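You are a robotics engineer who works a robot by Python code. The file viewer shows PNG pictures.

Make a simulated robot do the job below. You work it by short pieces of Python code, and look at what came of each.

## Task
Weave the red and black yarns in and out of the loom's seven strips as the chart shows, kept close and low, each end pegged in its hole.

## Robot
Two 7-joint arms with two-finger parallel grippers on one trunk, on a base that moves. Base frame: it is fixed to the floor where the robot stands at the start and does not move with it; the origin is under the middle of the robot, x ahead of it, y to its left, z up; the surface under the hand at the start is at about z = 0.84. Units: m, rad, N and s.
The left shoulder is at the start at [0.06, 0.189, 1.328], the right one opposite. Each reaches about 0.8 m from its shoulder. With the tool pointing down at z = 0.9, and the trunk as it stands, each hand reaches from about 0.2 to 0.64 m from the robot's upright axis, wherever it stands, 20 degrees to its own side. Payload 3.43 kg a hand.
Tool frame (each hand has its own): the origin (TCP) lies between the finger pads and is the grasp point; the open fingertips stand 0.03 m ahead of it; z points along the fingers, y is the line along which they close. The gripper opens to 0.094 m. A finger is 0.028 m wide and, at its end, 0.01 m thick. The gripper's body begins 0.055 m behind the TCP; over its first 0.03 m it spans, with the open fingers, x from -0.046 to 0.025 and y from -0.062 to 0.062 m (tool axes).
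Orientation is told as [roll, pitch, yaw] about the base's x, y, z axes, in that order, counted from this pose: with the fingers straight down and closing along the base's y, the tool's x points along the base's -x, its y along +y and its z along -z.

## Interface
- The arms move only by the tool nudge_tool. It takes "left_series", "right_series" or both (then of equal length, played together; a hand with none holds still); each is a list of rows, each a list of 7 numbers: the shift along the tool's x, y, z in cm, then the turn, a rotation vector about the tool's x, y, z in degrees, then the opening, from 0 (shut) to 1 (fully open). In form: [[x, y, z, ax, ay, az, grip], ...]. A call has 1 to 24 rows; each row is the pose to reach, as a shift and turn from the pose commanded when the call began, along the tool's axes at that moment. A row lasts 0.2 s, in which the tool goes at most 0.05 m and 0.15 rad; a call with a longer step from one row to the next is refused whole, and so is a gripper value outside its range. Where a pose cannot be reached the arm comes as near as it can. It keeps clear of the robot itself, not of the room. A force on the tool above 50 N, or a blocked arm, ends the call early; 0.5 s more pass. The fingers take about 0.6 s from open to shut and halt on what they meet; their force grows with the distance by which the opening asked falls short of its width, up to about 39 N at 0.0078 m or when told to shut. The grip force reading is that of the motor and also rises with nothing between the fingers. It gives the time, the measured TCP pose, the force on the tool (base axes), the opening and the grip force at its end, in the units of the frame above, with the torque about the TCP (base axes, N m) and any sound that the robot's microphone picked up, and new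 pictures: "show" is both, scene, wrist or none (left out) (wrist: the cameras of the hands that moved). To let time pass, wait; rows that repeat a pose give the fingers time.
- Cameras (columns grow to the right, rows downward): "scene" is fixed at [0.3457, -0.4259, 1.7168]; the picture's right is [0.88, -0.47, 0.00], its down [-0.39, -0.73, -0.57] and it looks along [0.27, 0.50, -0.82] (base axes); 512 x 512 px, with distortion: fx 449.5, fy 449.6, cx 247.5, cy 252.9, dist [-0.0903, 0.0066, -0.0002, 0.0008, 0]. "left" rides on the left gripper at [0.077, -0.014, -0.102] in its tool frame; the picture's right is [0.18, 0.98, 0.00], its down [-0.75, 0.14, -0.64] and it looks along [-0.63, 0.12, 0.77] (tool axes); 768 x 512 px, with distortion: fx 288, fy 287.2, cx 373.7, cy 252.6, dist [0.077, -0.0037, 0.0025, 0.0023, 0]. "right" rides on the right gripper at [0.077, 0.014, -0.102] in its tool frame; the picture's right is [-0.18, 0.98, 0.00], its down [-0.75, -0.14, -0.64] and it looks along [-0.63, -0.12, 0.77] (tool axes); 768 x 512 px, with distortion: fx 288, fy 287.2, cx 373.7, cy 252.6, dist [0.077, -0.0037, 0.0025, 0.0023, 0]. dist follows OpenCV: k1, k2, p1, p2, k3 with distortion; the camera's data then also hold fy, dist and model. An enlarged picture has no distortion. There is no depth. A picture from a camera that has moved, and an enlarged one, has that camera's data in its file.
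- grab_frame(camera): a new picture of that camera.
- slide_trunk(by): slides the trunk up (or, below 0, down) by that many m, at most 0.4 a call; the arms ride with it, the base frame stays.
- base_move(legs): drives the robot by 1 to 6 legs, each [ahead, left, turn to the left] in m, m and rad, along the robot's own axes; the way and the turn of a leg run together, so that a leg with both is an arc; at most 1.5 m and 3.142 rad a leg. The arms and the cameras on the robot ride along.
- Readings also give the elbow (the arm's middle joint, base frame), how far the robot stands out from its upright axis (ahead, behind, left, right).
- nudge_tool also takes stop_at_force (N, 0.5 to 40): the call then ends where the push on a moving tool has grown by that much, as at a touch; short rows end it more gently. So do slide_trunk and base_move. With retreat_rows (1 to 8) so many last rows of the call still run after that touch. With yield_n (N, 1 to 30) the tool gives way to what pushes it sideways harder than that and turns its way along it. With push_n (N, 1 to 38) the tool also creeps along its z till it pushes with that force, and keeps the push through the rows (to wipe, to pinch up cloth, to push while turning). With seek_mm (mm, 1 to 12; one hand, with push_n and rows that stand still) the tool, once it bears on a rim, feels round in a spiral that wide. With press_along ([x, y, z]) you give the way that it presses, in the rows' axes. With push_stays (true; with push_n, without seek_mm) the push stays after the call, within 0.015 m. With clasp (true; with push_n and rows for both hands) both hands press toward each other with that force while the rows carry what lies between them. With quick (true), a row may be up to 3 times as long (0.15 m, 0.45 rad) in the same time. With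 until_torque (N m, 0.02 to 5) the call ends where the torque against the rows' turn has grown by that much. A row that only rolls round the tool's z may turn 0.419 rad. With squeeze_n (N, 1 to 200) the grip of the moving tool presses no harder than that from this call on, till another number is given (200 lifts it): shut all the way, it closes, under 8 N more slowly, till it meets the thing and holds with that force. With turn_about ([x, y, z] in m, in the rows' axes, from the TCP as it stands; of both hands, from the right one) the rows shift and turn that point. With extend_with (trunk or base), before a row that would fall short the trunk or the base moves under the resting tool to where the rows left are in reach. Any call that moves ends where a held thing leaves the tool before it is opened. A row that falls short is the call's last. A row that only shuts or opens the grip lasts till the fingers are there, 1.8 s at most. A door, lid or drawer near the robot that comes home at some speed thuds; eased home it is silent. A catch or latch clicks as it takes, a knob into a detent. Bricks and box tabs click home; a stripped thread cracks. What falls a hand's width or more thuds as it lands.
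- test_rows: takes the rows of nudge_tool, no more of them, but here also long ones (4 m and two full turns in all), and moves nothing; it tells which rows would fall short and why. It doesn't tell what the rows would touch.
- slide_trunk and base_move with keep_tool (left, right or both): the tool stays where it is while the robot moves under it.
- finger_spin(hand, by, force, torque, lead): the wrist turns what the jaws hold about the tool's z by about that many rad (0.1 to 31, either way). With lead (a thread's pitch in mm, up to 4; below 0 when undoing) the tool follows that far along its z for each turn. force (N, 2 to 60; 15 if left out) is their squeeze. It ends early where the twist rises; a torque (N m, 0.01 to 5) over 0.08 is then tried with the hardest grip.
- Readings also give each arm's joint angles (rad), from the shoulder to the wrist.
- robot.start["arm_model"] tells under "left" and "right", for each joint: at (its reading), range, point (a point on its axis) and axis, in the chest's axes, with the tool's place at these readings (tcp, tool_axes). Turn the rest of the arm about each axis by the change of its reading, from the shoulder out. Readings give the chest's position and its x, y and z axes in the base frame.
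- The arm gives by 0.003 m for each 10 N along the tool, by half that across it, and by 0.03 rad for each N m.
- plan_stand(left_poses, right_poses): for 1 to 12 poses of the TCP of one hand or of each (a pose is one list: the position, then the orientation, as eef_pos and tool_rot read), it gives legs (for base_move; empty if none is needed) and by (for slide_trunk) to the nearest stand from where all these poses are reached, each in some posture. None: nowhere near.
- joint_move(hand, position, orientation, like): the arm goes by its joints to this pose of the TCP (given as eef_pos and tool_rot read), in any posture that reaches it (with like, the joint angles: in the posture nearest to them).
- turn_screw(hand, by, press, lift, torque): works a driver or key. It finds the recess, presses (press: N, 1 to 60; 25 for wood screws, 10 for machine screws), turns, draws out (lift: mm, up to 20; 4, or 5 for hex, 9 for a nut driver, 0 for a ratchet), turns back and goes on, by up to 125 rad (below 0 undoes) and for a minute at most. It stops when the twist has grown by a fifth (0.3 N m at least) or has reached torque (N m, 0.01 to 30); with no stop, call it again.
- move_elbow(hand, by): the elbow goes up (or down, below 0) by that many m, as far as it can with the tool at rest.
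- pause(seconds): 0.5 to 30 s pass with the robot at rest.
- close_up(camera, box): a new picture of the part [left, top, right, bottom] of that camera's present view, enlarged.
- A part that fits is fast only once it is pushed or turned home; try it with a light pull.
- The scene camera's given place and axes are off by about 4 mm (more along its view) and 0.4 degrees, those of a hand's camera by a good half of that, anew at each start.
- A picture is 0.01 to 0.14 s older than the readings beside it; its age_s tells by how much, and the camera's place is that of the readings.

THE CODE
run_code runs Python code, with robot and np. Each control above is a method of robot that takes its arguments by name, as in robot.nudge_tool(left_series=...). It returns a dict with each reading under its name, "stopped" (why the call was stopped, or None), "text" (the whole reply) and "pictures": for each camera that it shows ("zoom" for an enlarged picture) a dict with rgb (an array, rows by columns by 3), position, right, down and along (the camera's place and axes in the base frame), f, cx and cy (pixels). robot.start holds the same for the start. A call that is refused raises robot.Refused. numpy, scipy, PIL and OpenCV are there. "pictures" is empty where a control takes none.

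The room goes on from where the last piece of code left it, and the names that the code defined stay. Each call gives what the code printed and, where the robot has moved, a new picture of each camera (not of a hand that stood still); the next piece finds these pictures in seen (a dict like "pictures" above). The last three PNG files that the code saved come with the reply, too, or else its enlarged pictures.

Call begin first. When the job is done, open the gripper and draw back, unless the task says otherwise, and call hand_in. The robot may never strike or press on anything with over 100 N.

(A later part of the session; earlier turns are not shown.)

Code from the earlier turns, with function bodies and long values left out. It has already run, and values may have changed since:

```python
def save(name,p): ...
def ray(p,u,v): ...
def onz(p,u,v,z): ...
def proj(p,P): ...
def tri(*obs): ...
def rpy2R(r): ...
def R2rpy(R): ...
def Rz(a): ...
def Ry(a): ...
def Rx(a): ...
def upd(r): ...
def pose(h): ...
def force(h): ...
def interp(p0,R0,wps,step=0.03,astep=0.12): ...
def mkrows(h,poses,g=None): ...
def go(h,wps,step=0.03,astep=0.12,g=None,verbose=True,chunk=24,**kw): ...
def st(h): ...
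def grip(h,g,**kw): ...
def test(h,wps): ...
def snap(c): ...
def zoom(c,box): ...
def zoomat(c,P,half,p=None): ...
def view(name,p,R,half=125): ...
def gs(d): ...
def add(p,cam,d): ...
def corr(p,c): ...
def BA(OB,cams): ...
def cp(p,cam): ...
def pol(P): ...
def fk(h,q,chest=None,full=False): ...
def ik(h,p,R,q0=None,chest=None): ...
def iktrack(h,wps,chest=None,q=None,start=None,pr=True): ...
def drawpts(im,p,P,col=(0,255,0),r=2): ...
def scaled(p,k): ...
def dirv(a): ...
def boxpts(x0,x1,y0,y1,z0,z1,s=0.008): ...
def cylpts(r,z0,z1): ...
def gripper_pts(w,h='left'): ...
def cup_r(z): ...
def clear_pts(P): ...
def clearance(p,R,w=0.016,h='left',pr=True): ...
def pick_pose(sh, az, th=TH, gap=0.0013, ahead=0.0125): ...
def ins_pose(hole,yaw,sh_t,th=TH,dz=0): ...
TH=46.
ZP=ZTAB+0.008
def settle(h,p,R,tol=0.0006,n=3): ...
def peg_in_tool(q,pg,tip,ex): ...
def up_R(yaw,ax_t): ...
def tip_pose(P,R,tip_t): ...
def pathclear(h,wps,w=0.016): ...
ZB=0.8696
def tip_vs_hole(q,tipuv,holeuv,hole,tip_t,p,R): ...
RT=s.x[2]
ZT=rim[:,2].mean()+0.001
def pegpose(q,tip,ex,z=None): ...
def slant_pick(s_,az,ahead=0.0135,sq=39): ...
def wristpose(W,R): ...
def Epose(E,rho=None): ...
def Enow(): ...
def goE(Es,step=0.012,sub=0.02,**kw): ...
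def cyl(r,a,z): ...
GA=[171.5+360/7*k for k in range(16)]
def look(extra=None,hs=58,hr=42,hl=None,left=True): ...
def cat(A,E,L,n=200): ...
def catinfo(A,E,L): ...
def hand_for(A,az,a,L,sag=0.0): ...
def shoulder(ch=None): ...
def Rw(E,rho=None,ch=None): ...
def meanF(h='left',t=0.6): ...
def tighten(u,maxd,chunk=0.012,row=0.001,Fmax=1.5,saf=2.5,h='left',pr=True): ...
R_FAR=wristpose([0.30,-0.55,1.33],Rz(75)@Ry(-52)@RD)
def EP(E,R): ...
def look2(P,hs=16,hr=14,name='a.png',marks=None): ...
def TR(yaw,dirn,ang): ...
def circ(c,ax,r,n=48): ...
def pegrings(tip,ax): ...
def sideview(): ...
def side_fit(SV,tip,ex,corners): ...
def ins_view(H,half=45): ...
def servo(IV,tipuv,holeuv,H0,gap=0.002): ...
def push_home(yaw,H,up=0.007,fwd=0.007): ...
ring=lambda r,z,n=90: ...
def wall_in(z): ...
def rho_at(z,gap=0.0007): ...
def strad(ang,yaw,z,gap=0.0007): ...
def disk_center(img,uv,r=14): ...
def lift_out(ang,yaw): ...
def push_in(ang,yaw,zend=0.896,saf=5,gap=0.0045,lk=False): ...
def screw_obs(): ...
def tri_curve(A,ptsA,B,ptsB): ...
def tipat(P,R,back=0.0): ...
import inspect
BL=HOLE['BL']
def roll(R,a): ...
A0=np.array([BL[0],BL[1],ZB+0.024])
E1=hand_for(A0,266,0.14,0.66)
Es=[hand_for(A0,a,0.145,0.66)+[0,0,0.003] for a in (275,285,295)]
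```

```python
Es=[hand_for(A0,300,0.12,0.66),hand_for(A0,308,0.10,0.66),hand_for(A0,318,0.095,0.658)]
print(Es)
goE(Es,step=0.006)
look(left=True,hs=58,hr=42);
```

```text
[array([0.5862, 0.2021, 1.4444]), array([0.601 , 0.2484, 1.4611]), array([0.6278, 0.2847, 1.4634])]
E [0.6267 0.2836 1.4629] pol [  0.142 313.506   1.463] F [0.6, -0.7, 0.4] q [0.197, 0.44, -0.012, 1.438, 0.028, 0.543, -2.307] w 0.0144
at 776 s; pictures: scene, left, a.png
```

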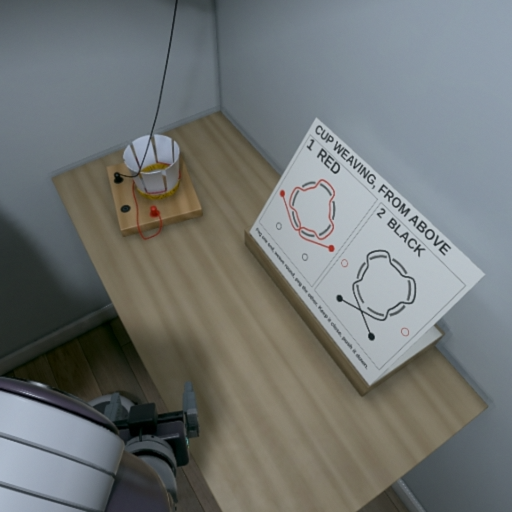

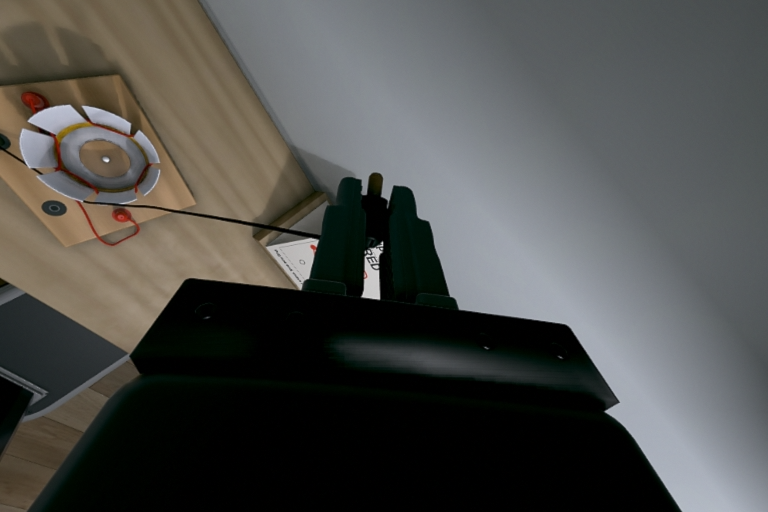

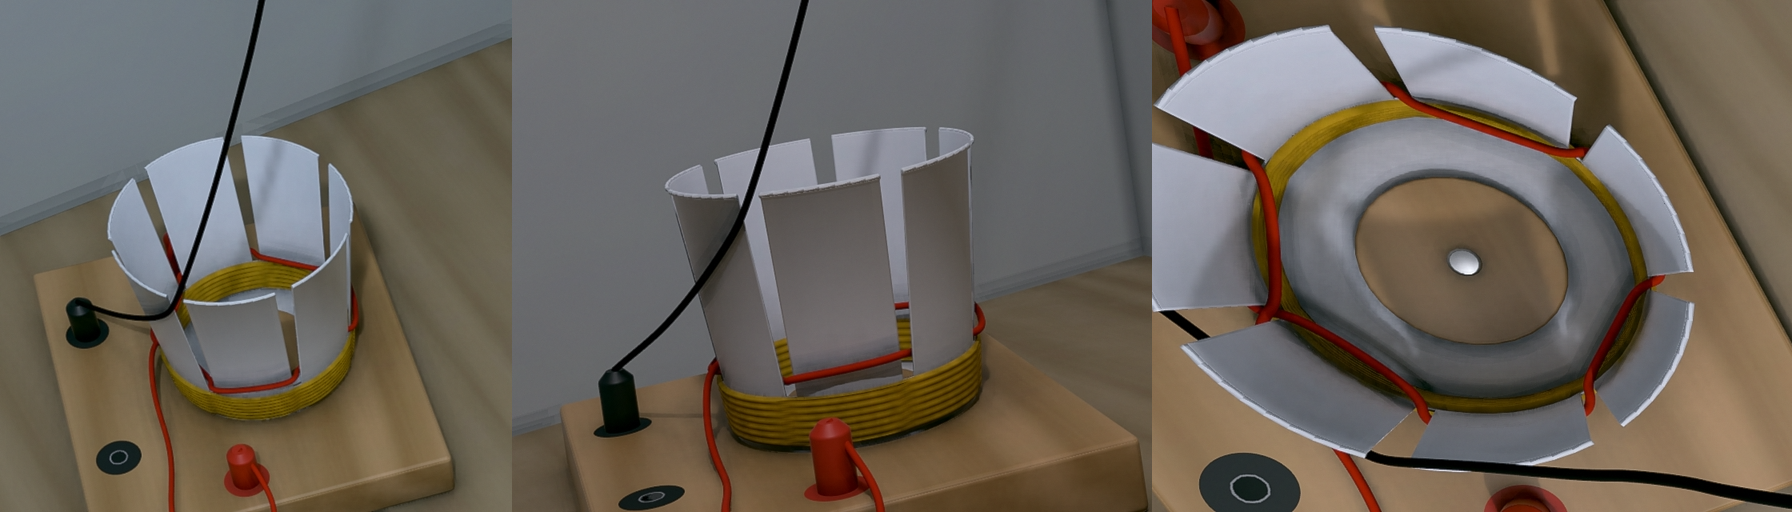

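```python
G=cyl(RT,GA[1],ZT)
def at(G,dirn,d,z): return np.r_[G[:2]+d*dirv(dirn)[:2],z]
goE([at(G,350,0.165,1.452),at(G,358,0.17,1.435),at(G,358,0.175,1.415)],step=0.005)
look(left=True,hs=58,hr=42);
```

```text
E [0.6554 0.3356 1.4151] pol [  0.137 338.023   1.415] F [0.8, 0.0, 0.3] q [0.272, 0.614, -0.003, 1.29, 0.033, 0.545, -2.321] w 0.0144
at 780 s; pictures: scene, left, a.png
```

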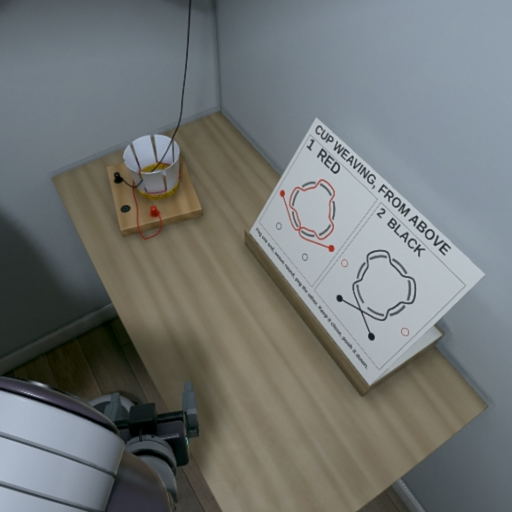

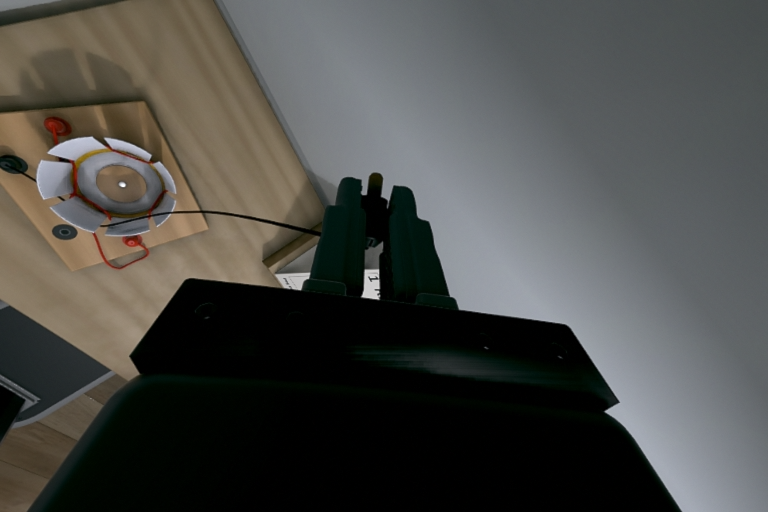

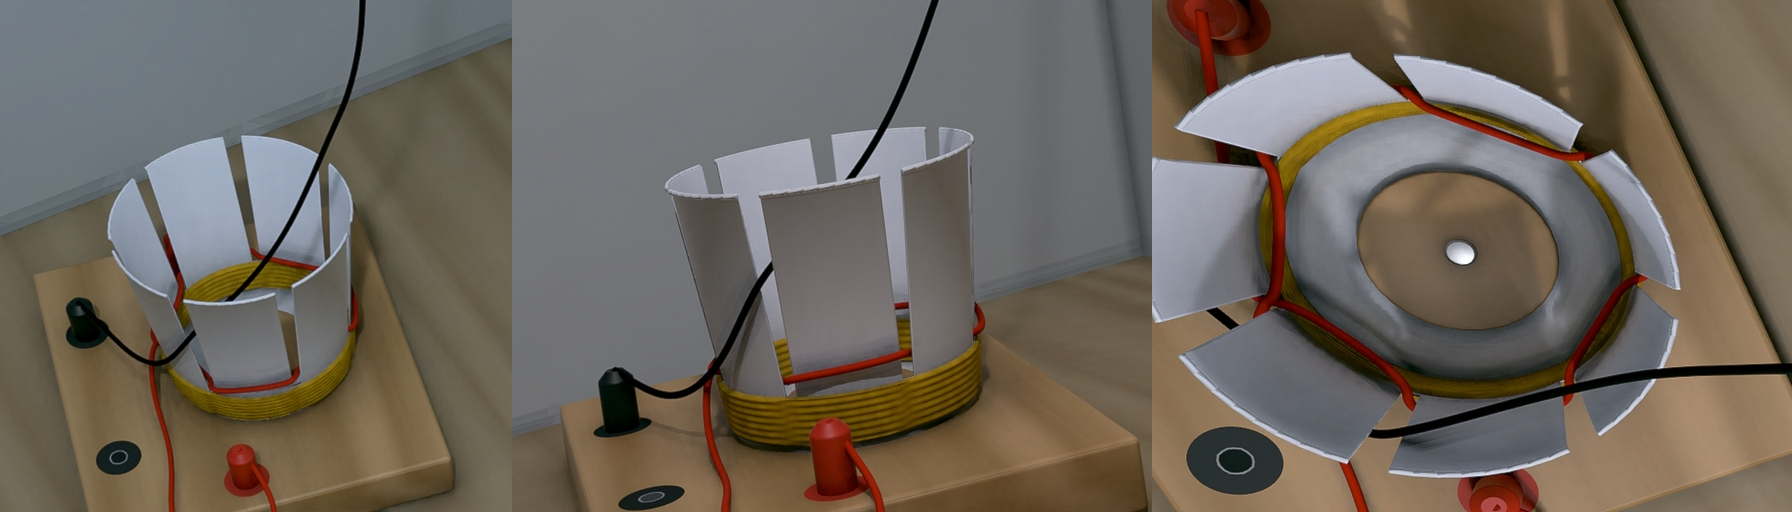

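```python
goE([at(G,345,0.175,1.42),at(G,332,0.18,1.42),at(G,320,0.19,1.415)],step=0.005)
look(left=True,hs=58,hr=42);
```

```text
E [0.6268 0.2199 1.4147] pol [  0.193 300.447   1.415] F [-0.1, -0.3, -0.5] q [0.089, 0.473, 0.038, 1.445, 0.031, 0.552, -2.313] w 0.0144
at 787 s; pictures: scene, left, a.png
```

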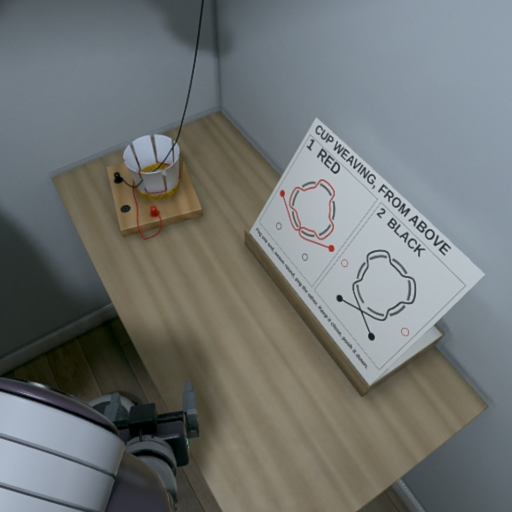

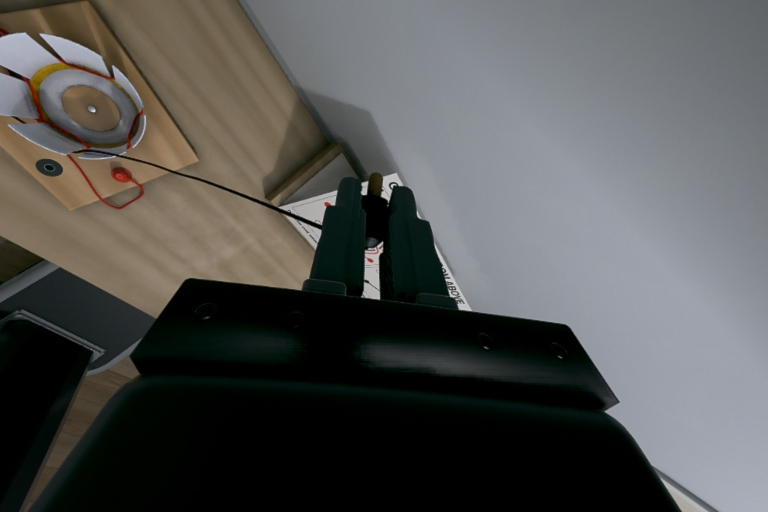

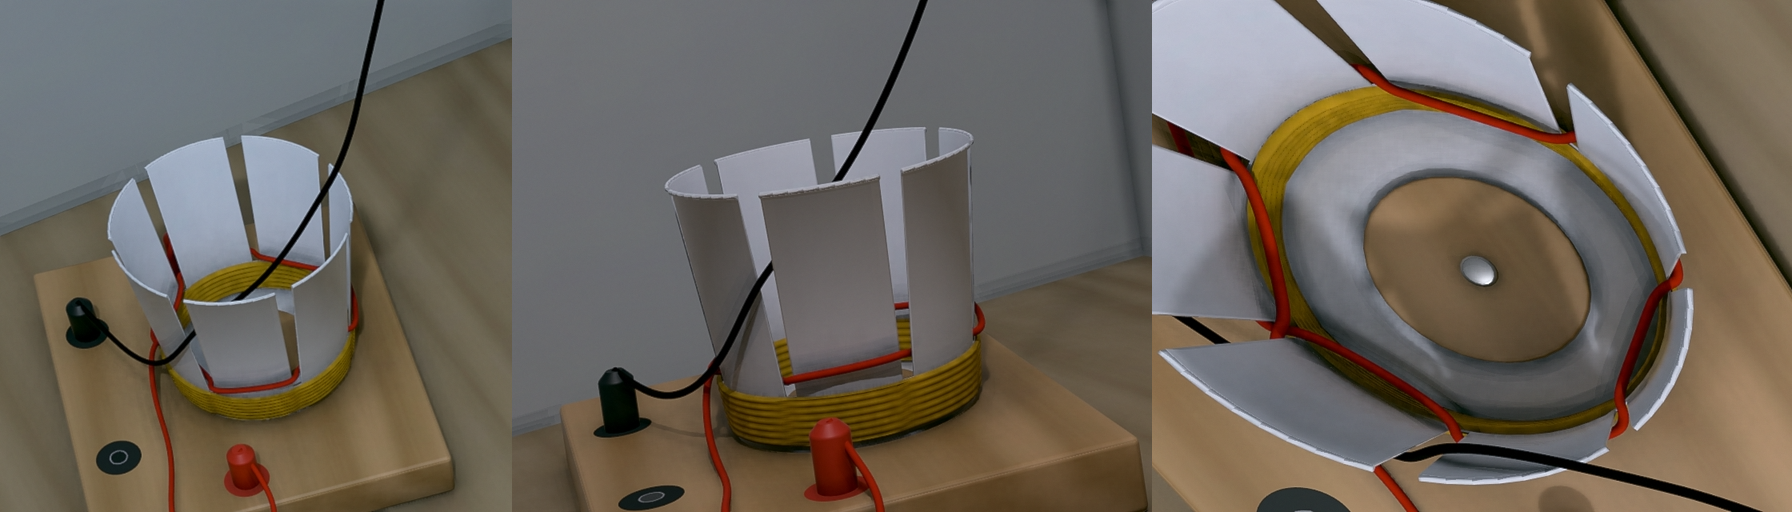

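```python
goE([at(G,335,0.21,1.40),at(G,335,0.23,1.375)],step=0.005)
look(left=True,hs=58,hr=42);
```

```text
E [0.6868 0.2442 1.3757] pol [  0.213 317.958   1.376] F [0.0, 0.5, -0.6] q [0.119, 0.733, 0.007, 1.176, 0.026, 0.59, -2.313] w 0.0144
at 792 s; pictures: scene, left, a.png
```

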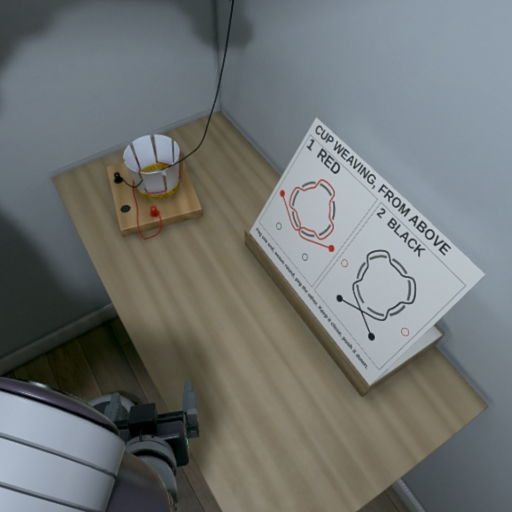

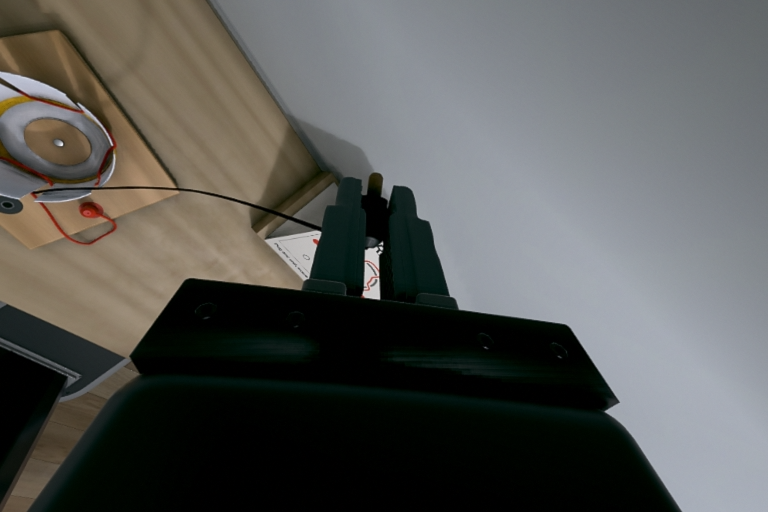

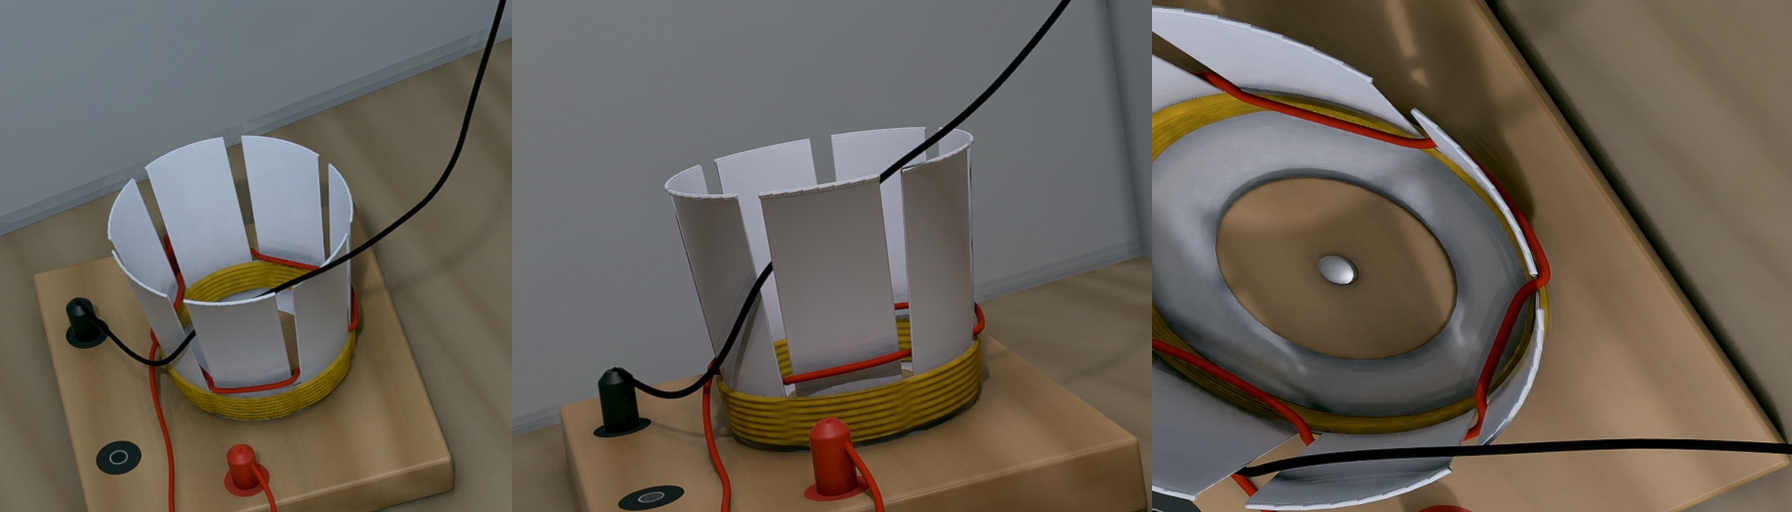

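```python
goE([at(G,322,0.24,1.372),at(G,308,0.25,1.36)],step=0.005)
look(left=True,hs=58,hr=42);
```

```text
E [0.6335 0.144  1.3584] pol [  0.264 293.329   1.358] F [-0.3, -0.1, -0.7] q [-0.049, 0.592, 0.07, 1.361, 0.017, 0.588, -2.3] w 0.0144
at 797 s; pictures: scene, left, a.png
```

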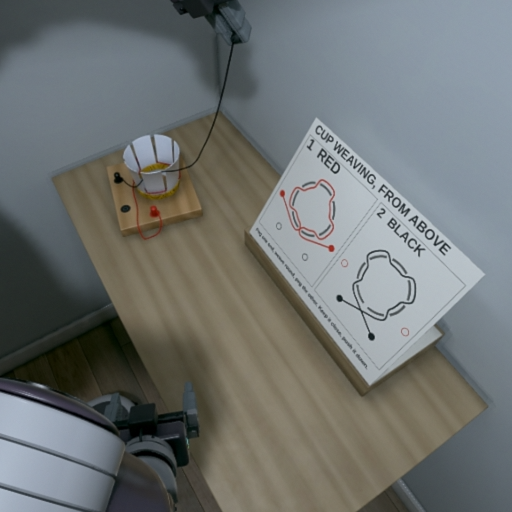

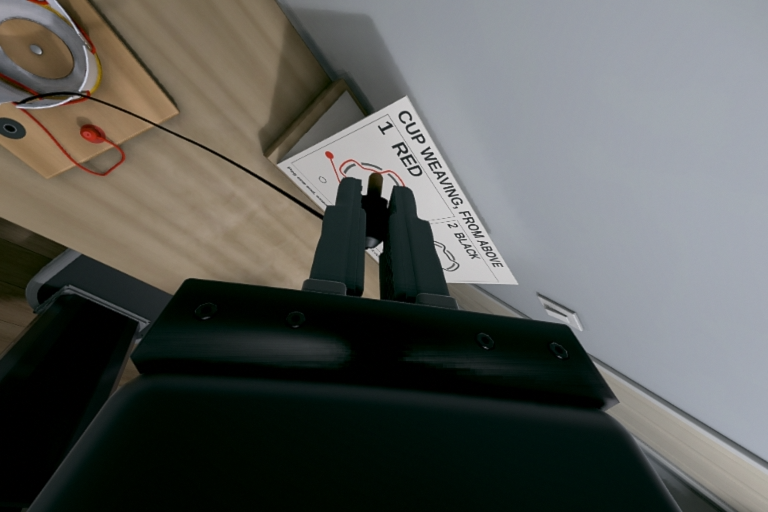

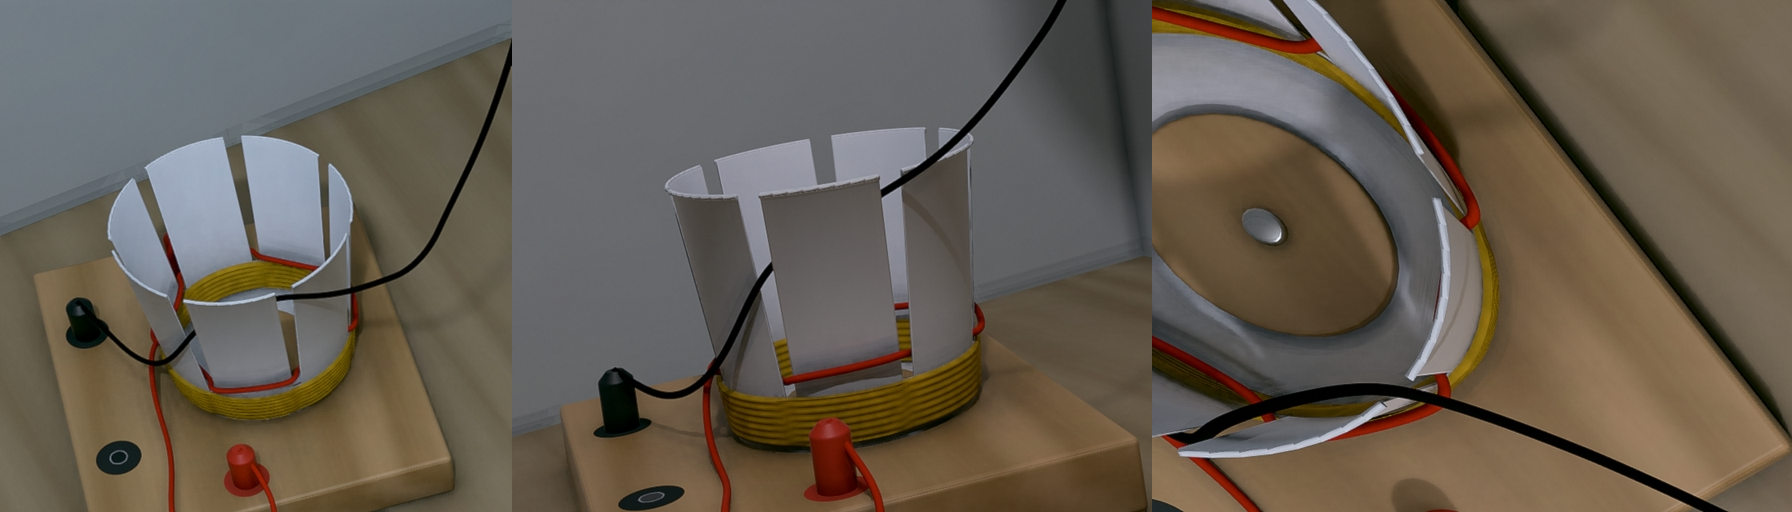

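```python
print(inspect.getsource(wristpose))
goE([(0.60,0.08,1.30),(0.57,0.03,1.22)],step=0.007)
look(left=False,hs=58,hr=42);
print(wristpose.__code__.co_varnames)
```

```text
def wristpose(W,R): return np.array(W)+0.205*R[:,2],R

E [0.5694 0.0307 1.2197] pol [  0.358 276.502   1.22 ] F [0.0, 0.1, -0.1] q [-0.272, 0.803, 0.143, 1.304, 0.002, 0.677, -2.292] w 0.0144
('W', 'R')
at 804 s; pictures: scene, left, a.png
```

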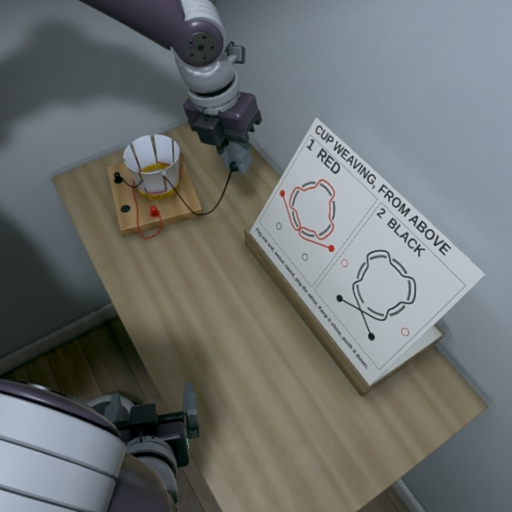

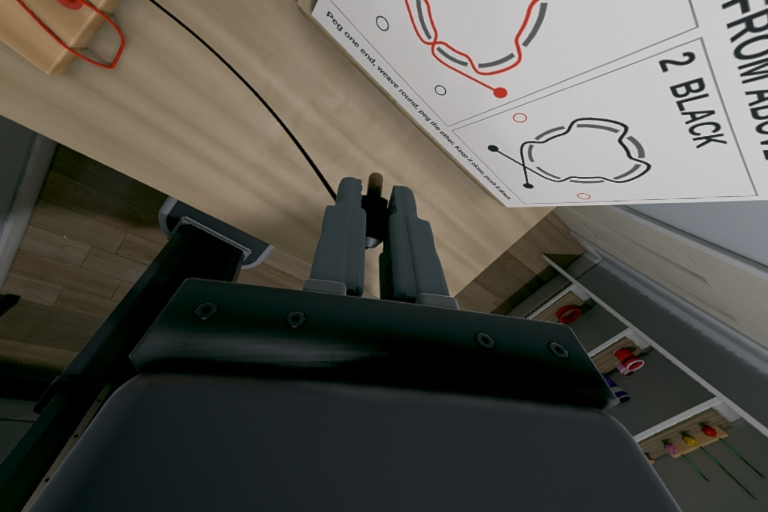

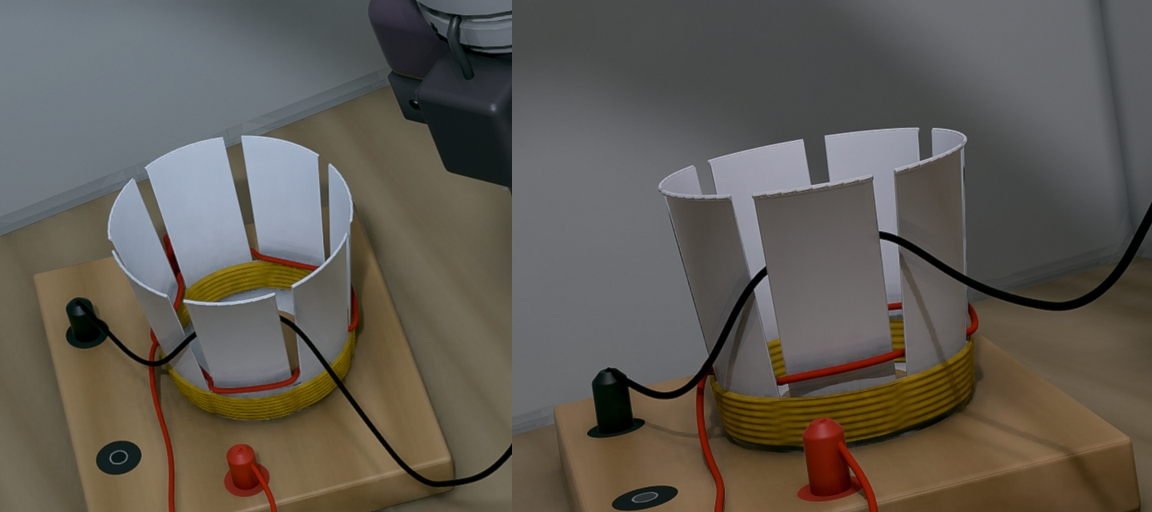

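```python
wr=[(np.array([0.33,-0.39,1.27]),R_FAR[1])]
iktrack('right',wr)
r=go('right',wr,step=0.03)
r=upd(robot.slide_trunk(by=-0.2)); print(r['stopped'],r['chest position']); st('left'); st('right')
Es=[(0.54,-0.04,0.98),(0.52,-0.10,0.93),(0.51,-0.15,0.90),(0.51,-0.21,0.89)]
iktrack('left',[Epose(E) for E in Es]);
```

```text
[ 0.33 -0.39  1.27] q [ 0.99  0.58  0.41  1.54 -2.5  -1.36  0.45] err 0.0000 0.000 wrist [ 0.288 -0.546  1.396]
right t 807.0 p [ 0.3286 -0.3861  1.2686] rpy [  0.3 -51.9  74.3] F [0.2, 0.0, 0.1] w 0.094 gf 0.1 q [0.991, 0.583, 0.389, 1.574, -2.496, -1.351, 0.445] el [0.1868, -0.3896, 1.6024]
None [-0.0007, -0.0013, 1.2096]
left t 810.7 p [0.5783 0.0412 1.0395] rpy [   9.3    7.9 -146.5] F [0.0, 0.0, -0.9] w 0.0144 gf 29.0 q [-0.271, 0.82, 0.11, 1.326, 0.005, 0.672, -2.295] el [0.3153, 0.1179, 1.3858]
right t 810.7 p [ 0.329  -0.3861  1.0695] rpy [  0.3 -51.9  74.4] F [0.0, 0.2, -0.6] w 0.094 gf 0.0 q [0.991, 0.557, 0.449, 1.532, -2.498, -1.358, 0.45] el [0.1828, -0.3892, 1.4003]
[ 0.553 -0.032  0.998] q [-0.41  0.96  0.1   1.22  0.01  0.74 -2.3 ] err 0.0000 0.000 wrist [ 0.529 -0.021  1.201]
[ 0.534 -0.094  0.948] q [-0.53  1.13  0.08  1.08  0.01  0.76 -2.3 ] err 0.0000 0.000 wrist [ 0.517 -0.084  1.152]
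[ 0.524 -0.145  0.918] q [-0.61  1.24  0.06  0.97  0.01  0.73 -2.3 ] err 0.0000 0.000 wrist [ 0.5   -0.127  1.121]
[ 0.523 -0.205  0.909] q [-0.69  1.39 -0.    0.79  0.01  0.74 -2.3 ] err 0.0000 0.000 wrist [ 0.488 -0.174  1.108]
at 811 s; pictures: scene, right, left
```

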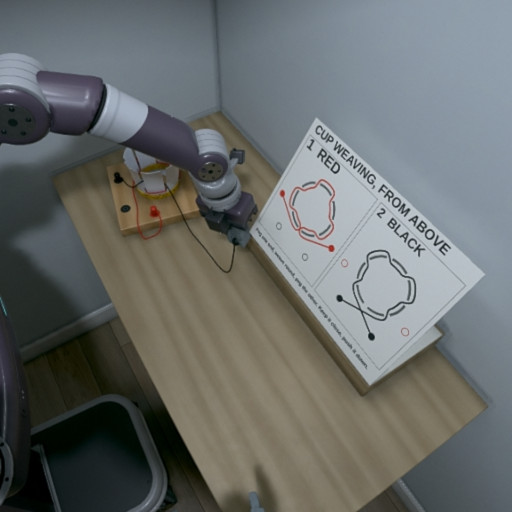

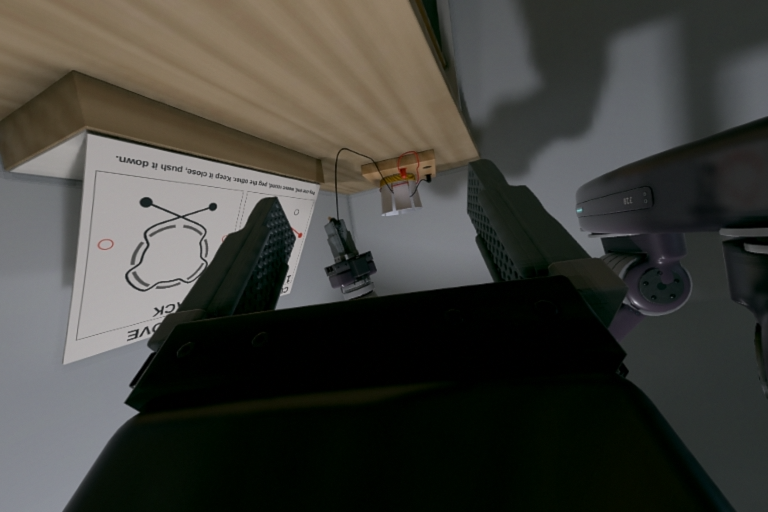

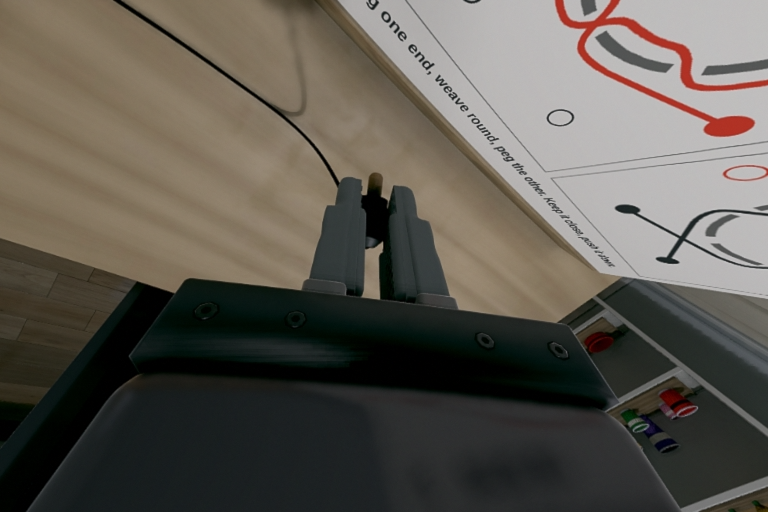

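```python
goE([(0.54,-0.04,0.97),(0.52,-0.09,0.91),(0.515,-0.115,0.885)],step=0.008)
d,T=tighten([-0.03,-1,0],0.08,Fmax=2.5,saf=3.0)
print(Enow())
look(left=False,hs=58,hr=42);
```

```text
E [ 0.5139 -0.1162  0.8846] pol [  0.503 268.304   0.885] F [-0.4, -0.2, -1.0] q [-0.559, 1.232, 0.098, 0.995, 0.01, 0.712, -2.297] w 0.0144
d 12.3 T 0.27 [-1.   0.3  0.9] 
d 22.3 T -0.01 [-0.3  0.  -0.1] 
d 31.2 T 3.20 [0.2 3.2 1.6] stopped in row 12 (left hand): the force on the tool changed
[ 0.5132 -0.1472  0.8853]
at 829 s; pictures: scene, left, a.png
```

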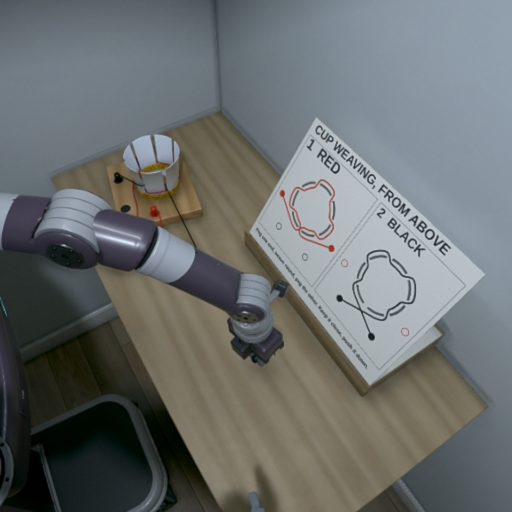

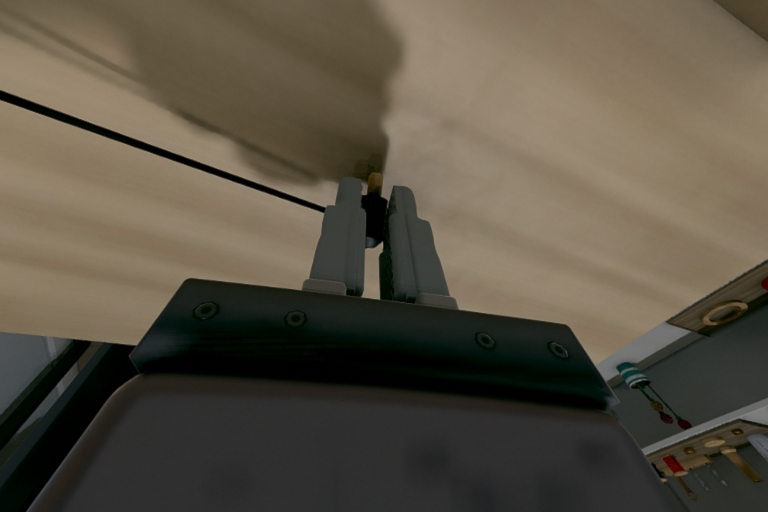

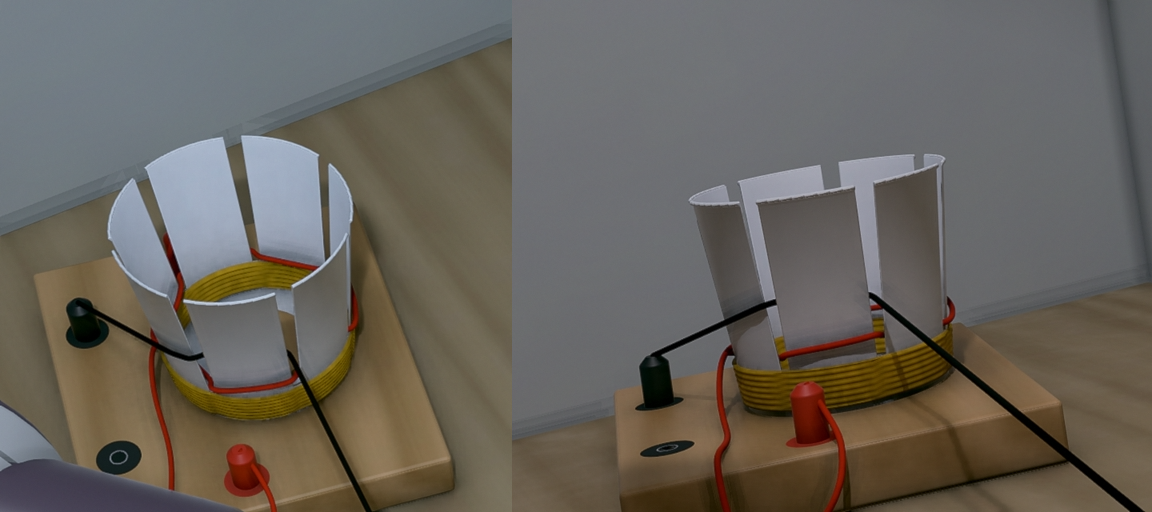

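```python
def cycle(u,n=4,back=0.012,Fmax=3.0,saf=3.2,maxd=0.03):
    u=np.array(u,float); u/=np.linalg.norm(u)
    for i in range(n):
        p,R=pose('left'); go('left',[(p-u*back,R)],step=0.004,verbose=False)
        d,T=tighten(u,maxd,chunk=0.022,Fmax=Fmax,saf=saf,pr=False); print('cycle',i,'gain %.1f'%((d-back)*1e3),'T %.1f'%T,Enow())
p,R=pose('left'); go('left',[(p+[0,0.004,-0.014],R)],step=0.003)
cycle([-0.03,-1,0],4)
look(left=False,hs=58,hr=42);
```

```text
left t 830.1 p [ 0.5284 -0.138   0.8865] rpy [   4.6    3.6 -163.4] F [0.0, 1.8, -0.4] w 0.0145 gf 28.6 q [-0.602, 1.351, 0.049, 0.857, 0.002, 0.78, -2.246] el [0.3214, 0.0077, 1.2374]
cycle 0 gain 1.6 T 2.4 [ 0.5139 -0.1452  0.8694]
cycle 1 gain -1.4 T 2.8 [ 0.5141 -0.146   0.8705]
cycle 2 gain -0.6 T 1.9 [ 0.5151 -0.1463  0.8709]
cycle 3 gain -0.6 T 3.8 [ 0.5146 -0.147   0.8704]
at 853 s; pictures: scene, left, a.png
```

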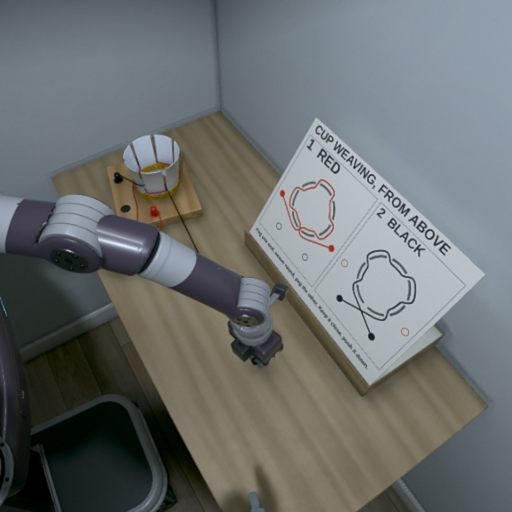

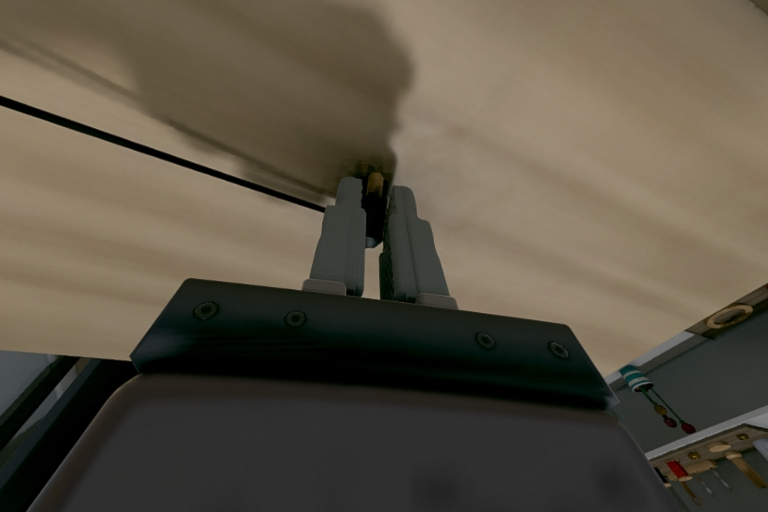

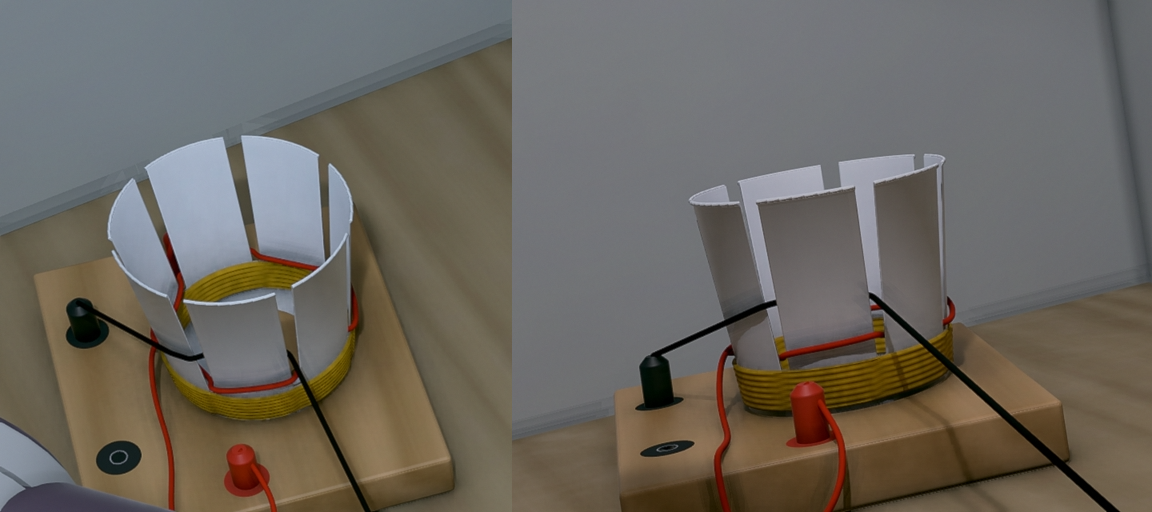

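```python
shp=np.array([0.54,0.02,ZP]); azp=20
pp,Rp=pick_pose(shp,azp,TH,gap=0.0,ahead=0.0135)
iktrack('left',[Epose((0.52,-0.08,0.92)),(pp+[0,0,0.04],Rp),(pp,Rp)]);
```

```text
[ 0.534 -0.074  0.938] q [-0.49  1.12  0.12  1.07  0.01  0.75 -2.3 ] err 0.0000 0.000 wrist [ 0.52  -0.066  1.142]
[0.516 0.011 0.911] q [-0.61  0.57  1.24  0.83 -1.62  0.63 -0.73] err 0.0000 0.000 wrist [ 0.378 -0.039  1.053]
[0.516 0.011 0.871] q [-0.61  0.72  1.23  0.72 -1.67  0.63 -0.67] err 0.0000 0.000 wrist [ 0.378 -0.039  1.013]
at 853 s; pictures: none, as the robot has not moved
```

```python
def lay_down(shp,azp,via=[]):
    pp,Rp=pick_pose(shp,azp,TH,gap=0.0,ahead=0.0135)
    r=go('left',via+[(pp+[0,0,0.04],Rp)],step=0.012,verbose=False)
    r=go('left',[(pp+[0,0,0.006],Rp)],step=0.006,verbose=False)
    r=go('left',[(pp+[0,0,0.001],Rp)],step=0.001,stop_at_force=4)
    grip('left',0.36)
    p,R=pose('left'); go('left',[(p+[0,0,0.04],R)],step=0.008)
    z=zoomat('left',shp,45); save('a.png',np.clip(z['rgb']*1.4,0,255).astype(np.uint8)); return cp(z,'left')
Q=lay_down(shp,azp,[Epose((0.52,-0.08,0.92))])
```

```text
STOP stopped in row 5 (left hand): the force on the tool changed by as much as was asked; the commanded pose now lies on the row's line, as far along as the tool got err 0.0024
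left t 861.3 p [0.5169 0.0103 0.8735] rpy [  -0.2   45.7 -160.3] F [0.8, 0.1, 1.8] w 0.0144 gf 28.5 q [-0.616, 0.775, 1.018, 0.963, -1.756, 0.648, -0.546] el [0.2667, 0.0412, 1.2542]
left t 861.8 p [0.5166 0.0122 0.8739] rpy [  -0.4   45.7 -160.2] F [0.6, -0.3, 2.9] w 0.0332 gf 0.0 q [-0.614, 0.773, 1.021, 0.963, -1.759, 0.649, -0.543] el [0.2667, 0.0412, 1.2542]
left t 863.9 p [0.5163 0.0117 0.9141] rpy [  -0.4   45.7 -160.3] F [0.8, 0.0, 0.3] w 0.0332 gf 0.1 q [-0.611, 0.634, 1.019, 1.073, -1.721, 0.641, -0.595] el [0.2612, 0.0449, 1.293]
at 864 s; pictures: scene, left, a.png
```

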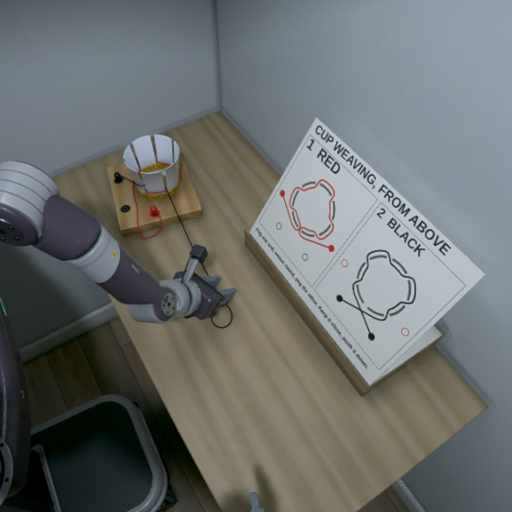

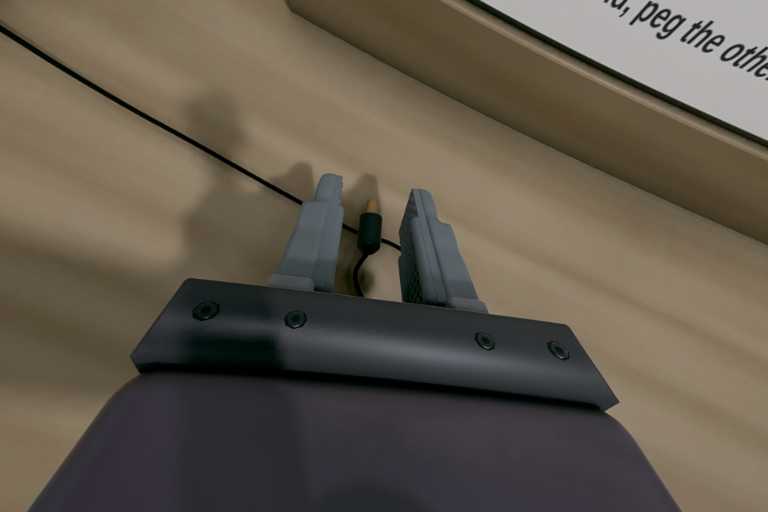

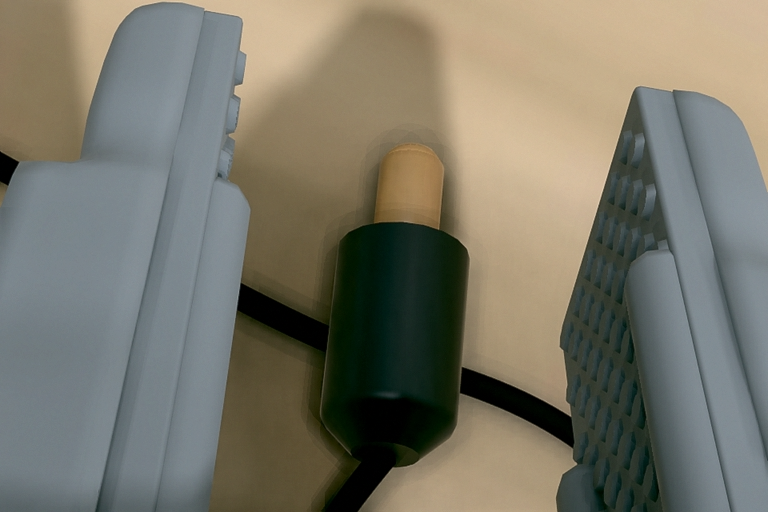

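```python
p,R=pose('left')
go('left',[(p+[0,0,-0.032],R)],step=0.008,verbose=False)
go('left',[(p+[0,0,-0.0385],R)],step=0.001,stop_at_force=4)
grip('left',0.0,squeeze_n=20)
p,R=pose('left'); go('left',[(p+[0,0,0.05],R)],step=0.008)
z=zoomat('left',pose('left')[0]+R@np.array([0,0,0.03]),70); save('a.png',np.clip(z['rgb']*1.4,0,255).astype(np.uint8))
shp=np.array([0.565,-0.105,ZP]); azp=-2
pp,Rp=pick_pose(shp,azp,TH,gap=0.0,ahead=0.0135)
iktrack('left',[(pp+[0,0,0.04],Rp),(pp,Rp)]);
```

```text
left t 866.7 p [0.5159 0.0129 0.8742] rpy [  -0.5   45.7 -160.3] F [-0.2, -0.2, -0.5] w 0.0332 gf 0.0 q [-0.611, 0.771, 1.019, 0.965, -1.761, 0.646, -0.545] el [0.2661, 0.0429, 1.2551]
left t 868.1 p [0.5162 0.0127 0.8744] rpy [  -0.2   45.6 -160.4] F [0.2, 0.0, -0.5] w 0.0148 gf 18.6 q [-0.607, 0.761, 1.03, 0.969, -1.775, 0.637, -0.536] el [0.2678, 0.039, 1.257]
left t 869.8 p [0.5166 0.011  0.9238] rpy [   0.    45.4 -160.2] F [-0.2, 0.6, 0.4] w 0.0148 gf 18.6 q [-0.606, 0.602, 1.011, 1.1, -1.712, 0.627, -0.616] el [0.2603, 0.0473, 1.2977]
[ 0.54  -0.104  0.911] q [-0.7   0.82  0.87  0.91 -1.84  0.48 -0.77] err 0.0000 0.000 wrist [ 0.392 -0.099  1.053]
[ 0.54  -0.104  0.871] q [-0.7   0.95  0.87  0.81 -1.89  0.49 -0.72] err 0.0000 0.000 wrist [ 0.392 -0.099  1.013]
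at 870 s; pictures: scene, left, a.png
```

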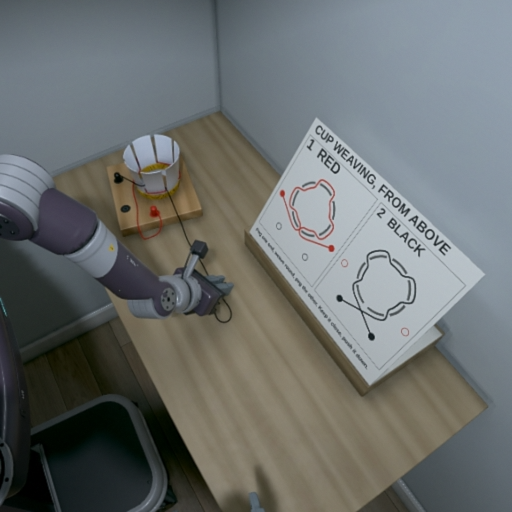

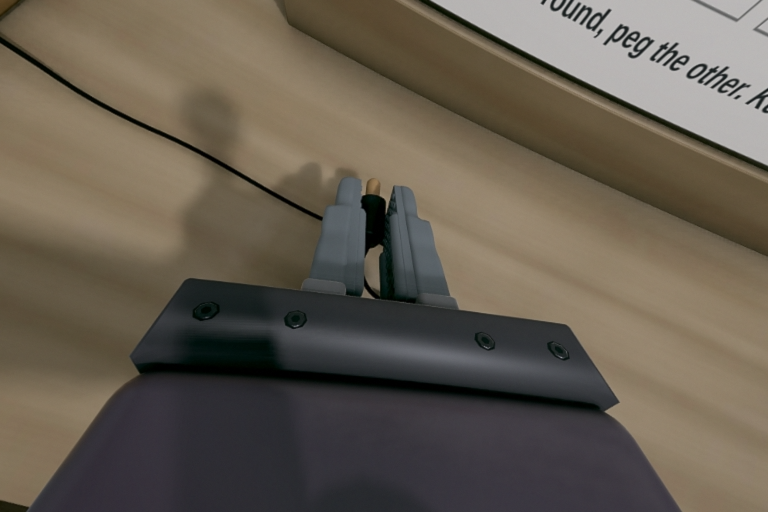

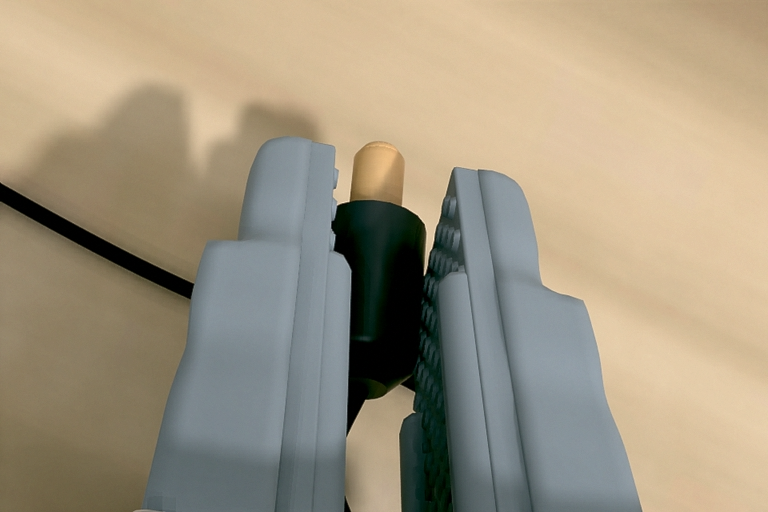

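```python
go('left',[(np.array([0.50,-0.06,0.93]),Rp),(np.array([0.51,-0.11,0.92]),Rp),(pp+[0,-0.01,0.025],Rp)],step=0.008)
z=zoomat('scene',[0.53,-0.07,0.85],55); save('a.png',z['rgb'])
```

```text
left t 874.7 p [ 0.5406 -0.1121  0.897 ] rpy [ -0.2  46.1 178. ] F [0.1, -0.2, 0.0] w 0.0148 gf 19.1 q [-0.719, 0.885, 0.833, 0.878, -1.82, 0.496, -0.77] el [0.2634, 0.0081, 1.2541]
at 875 s; pictures: scene, left, a.png
```

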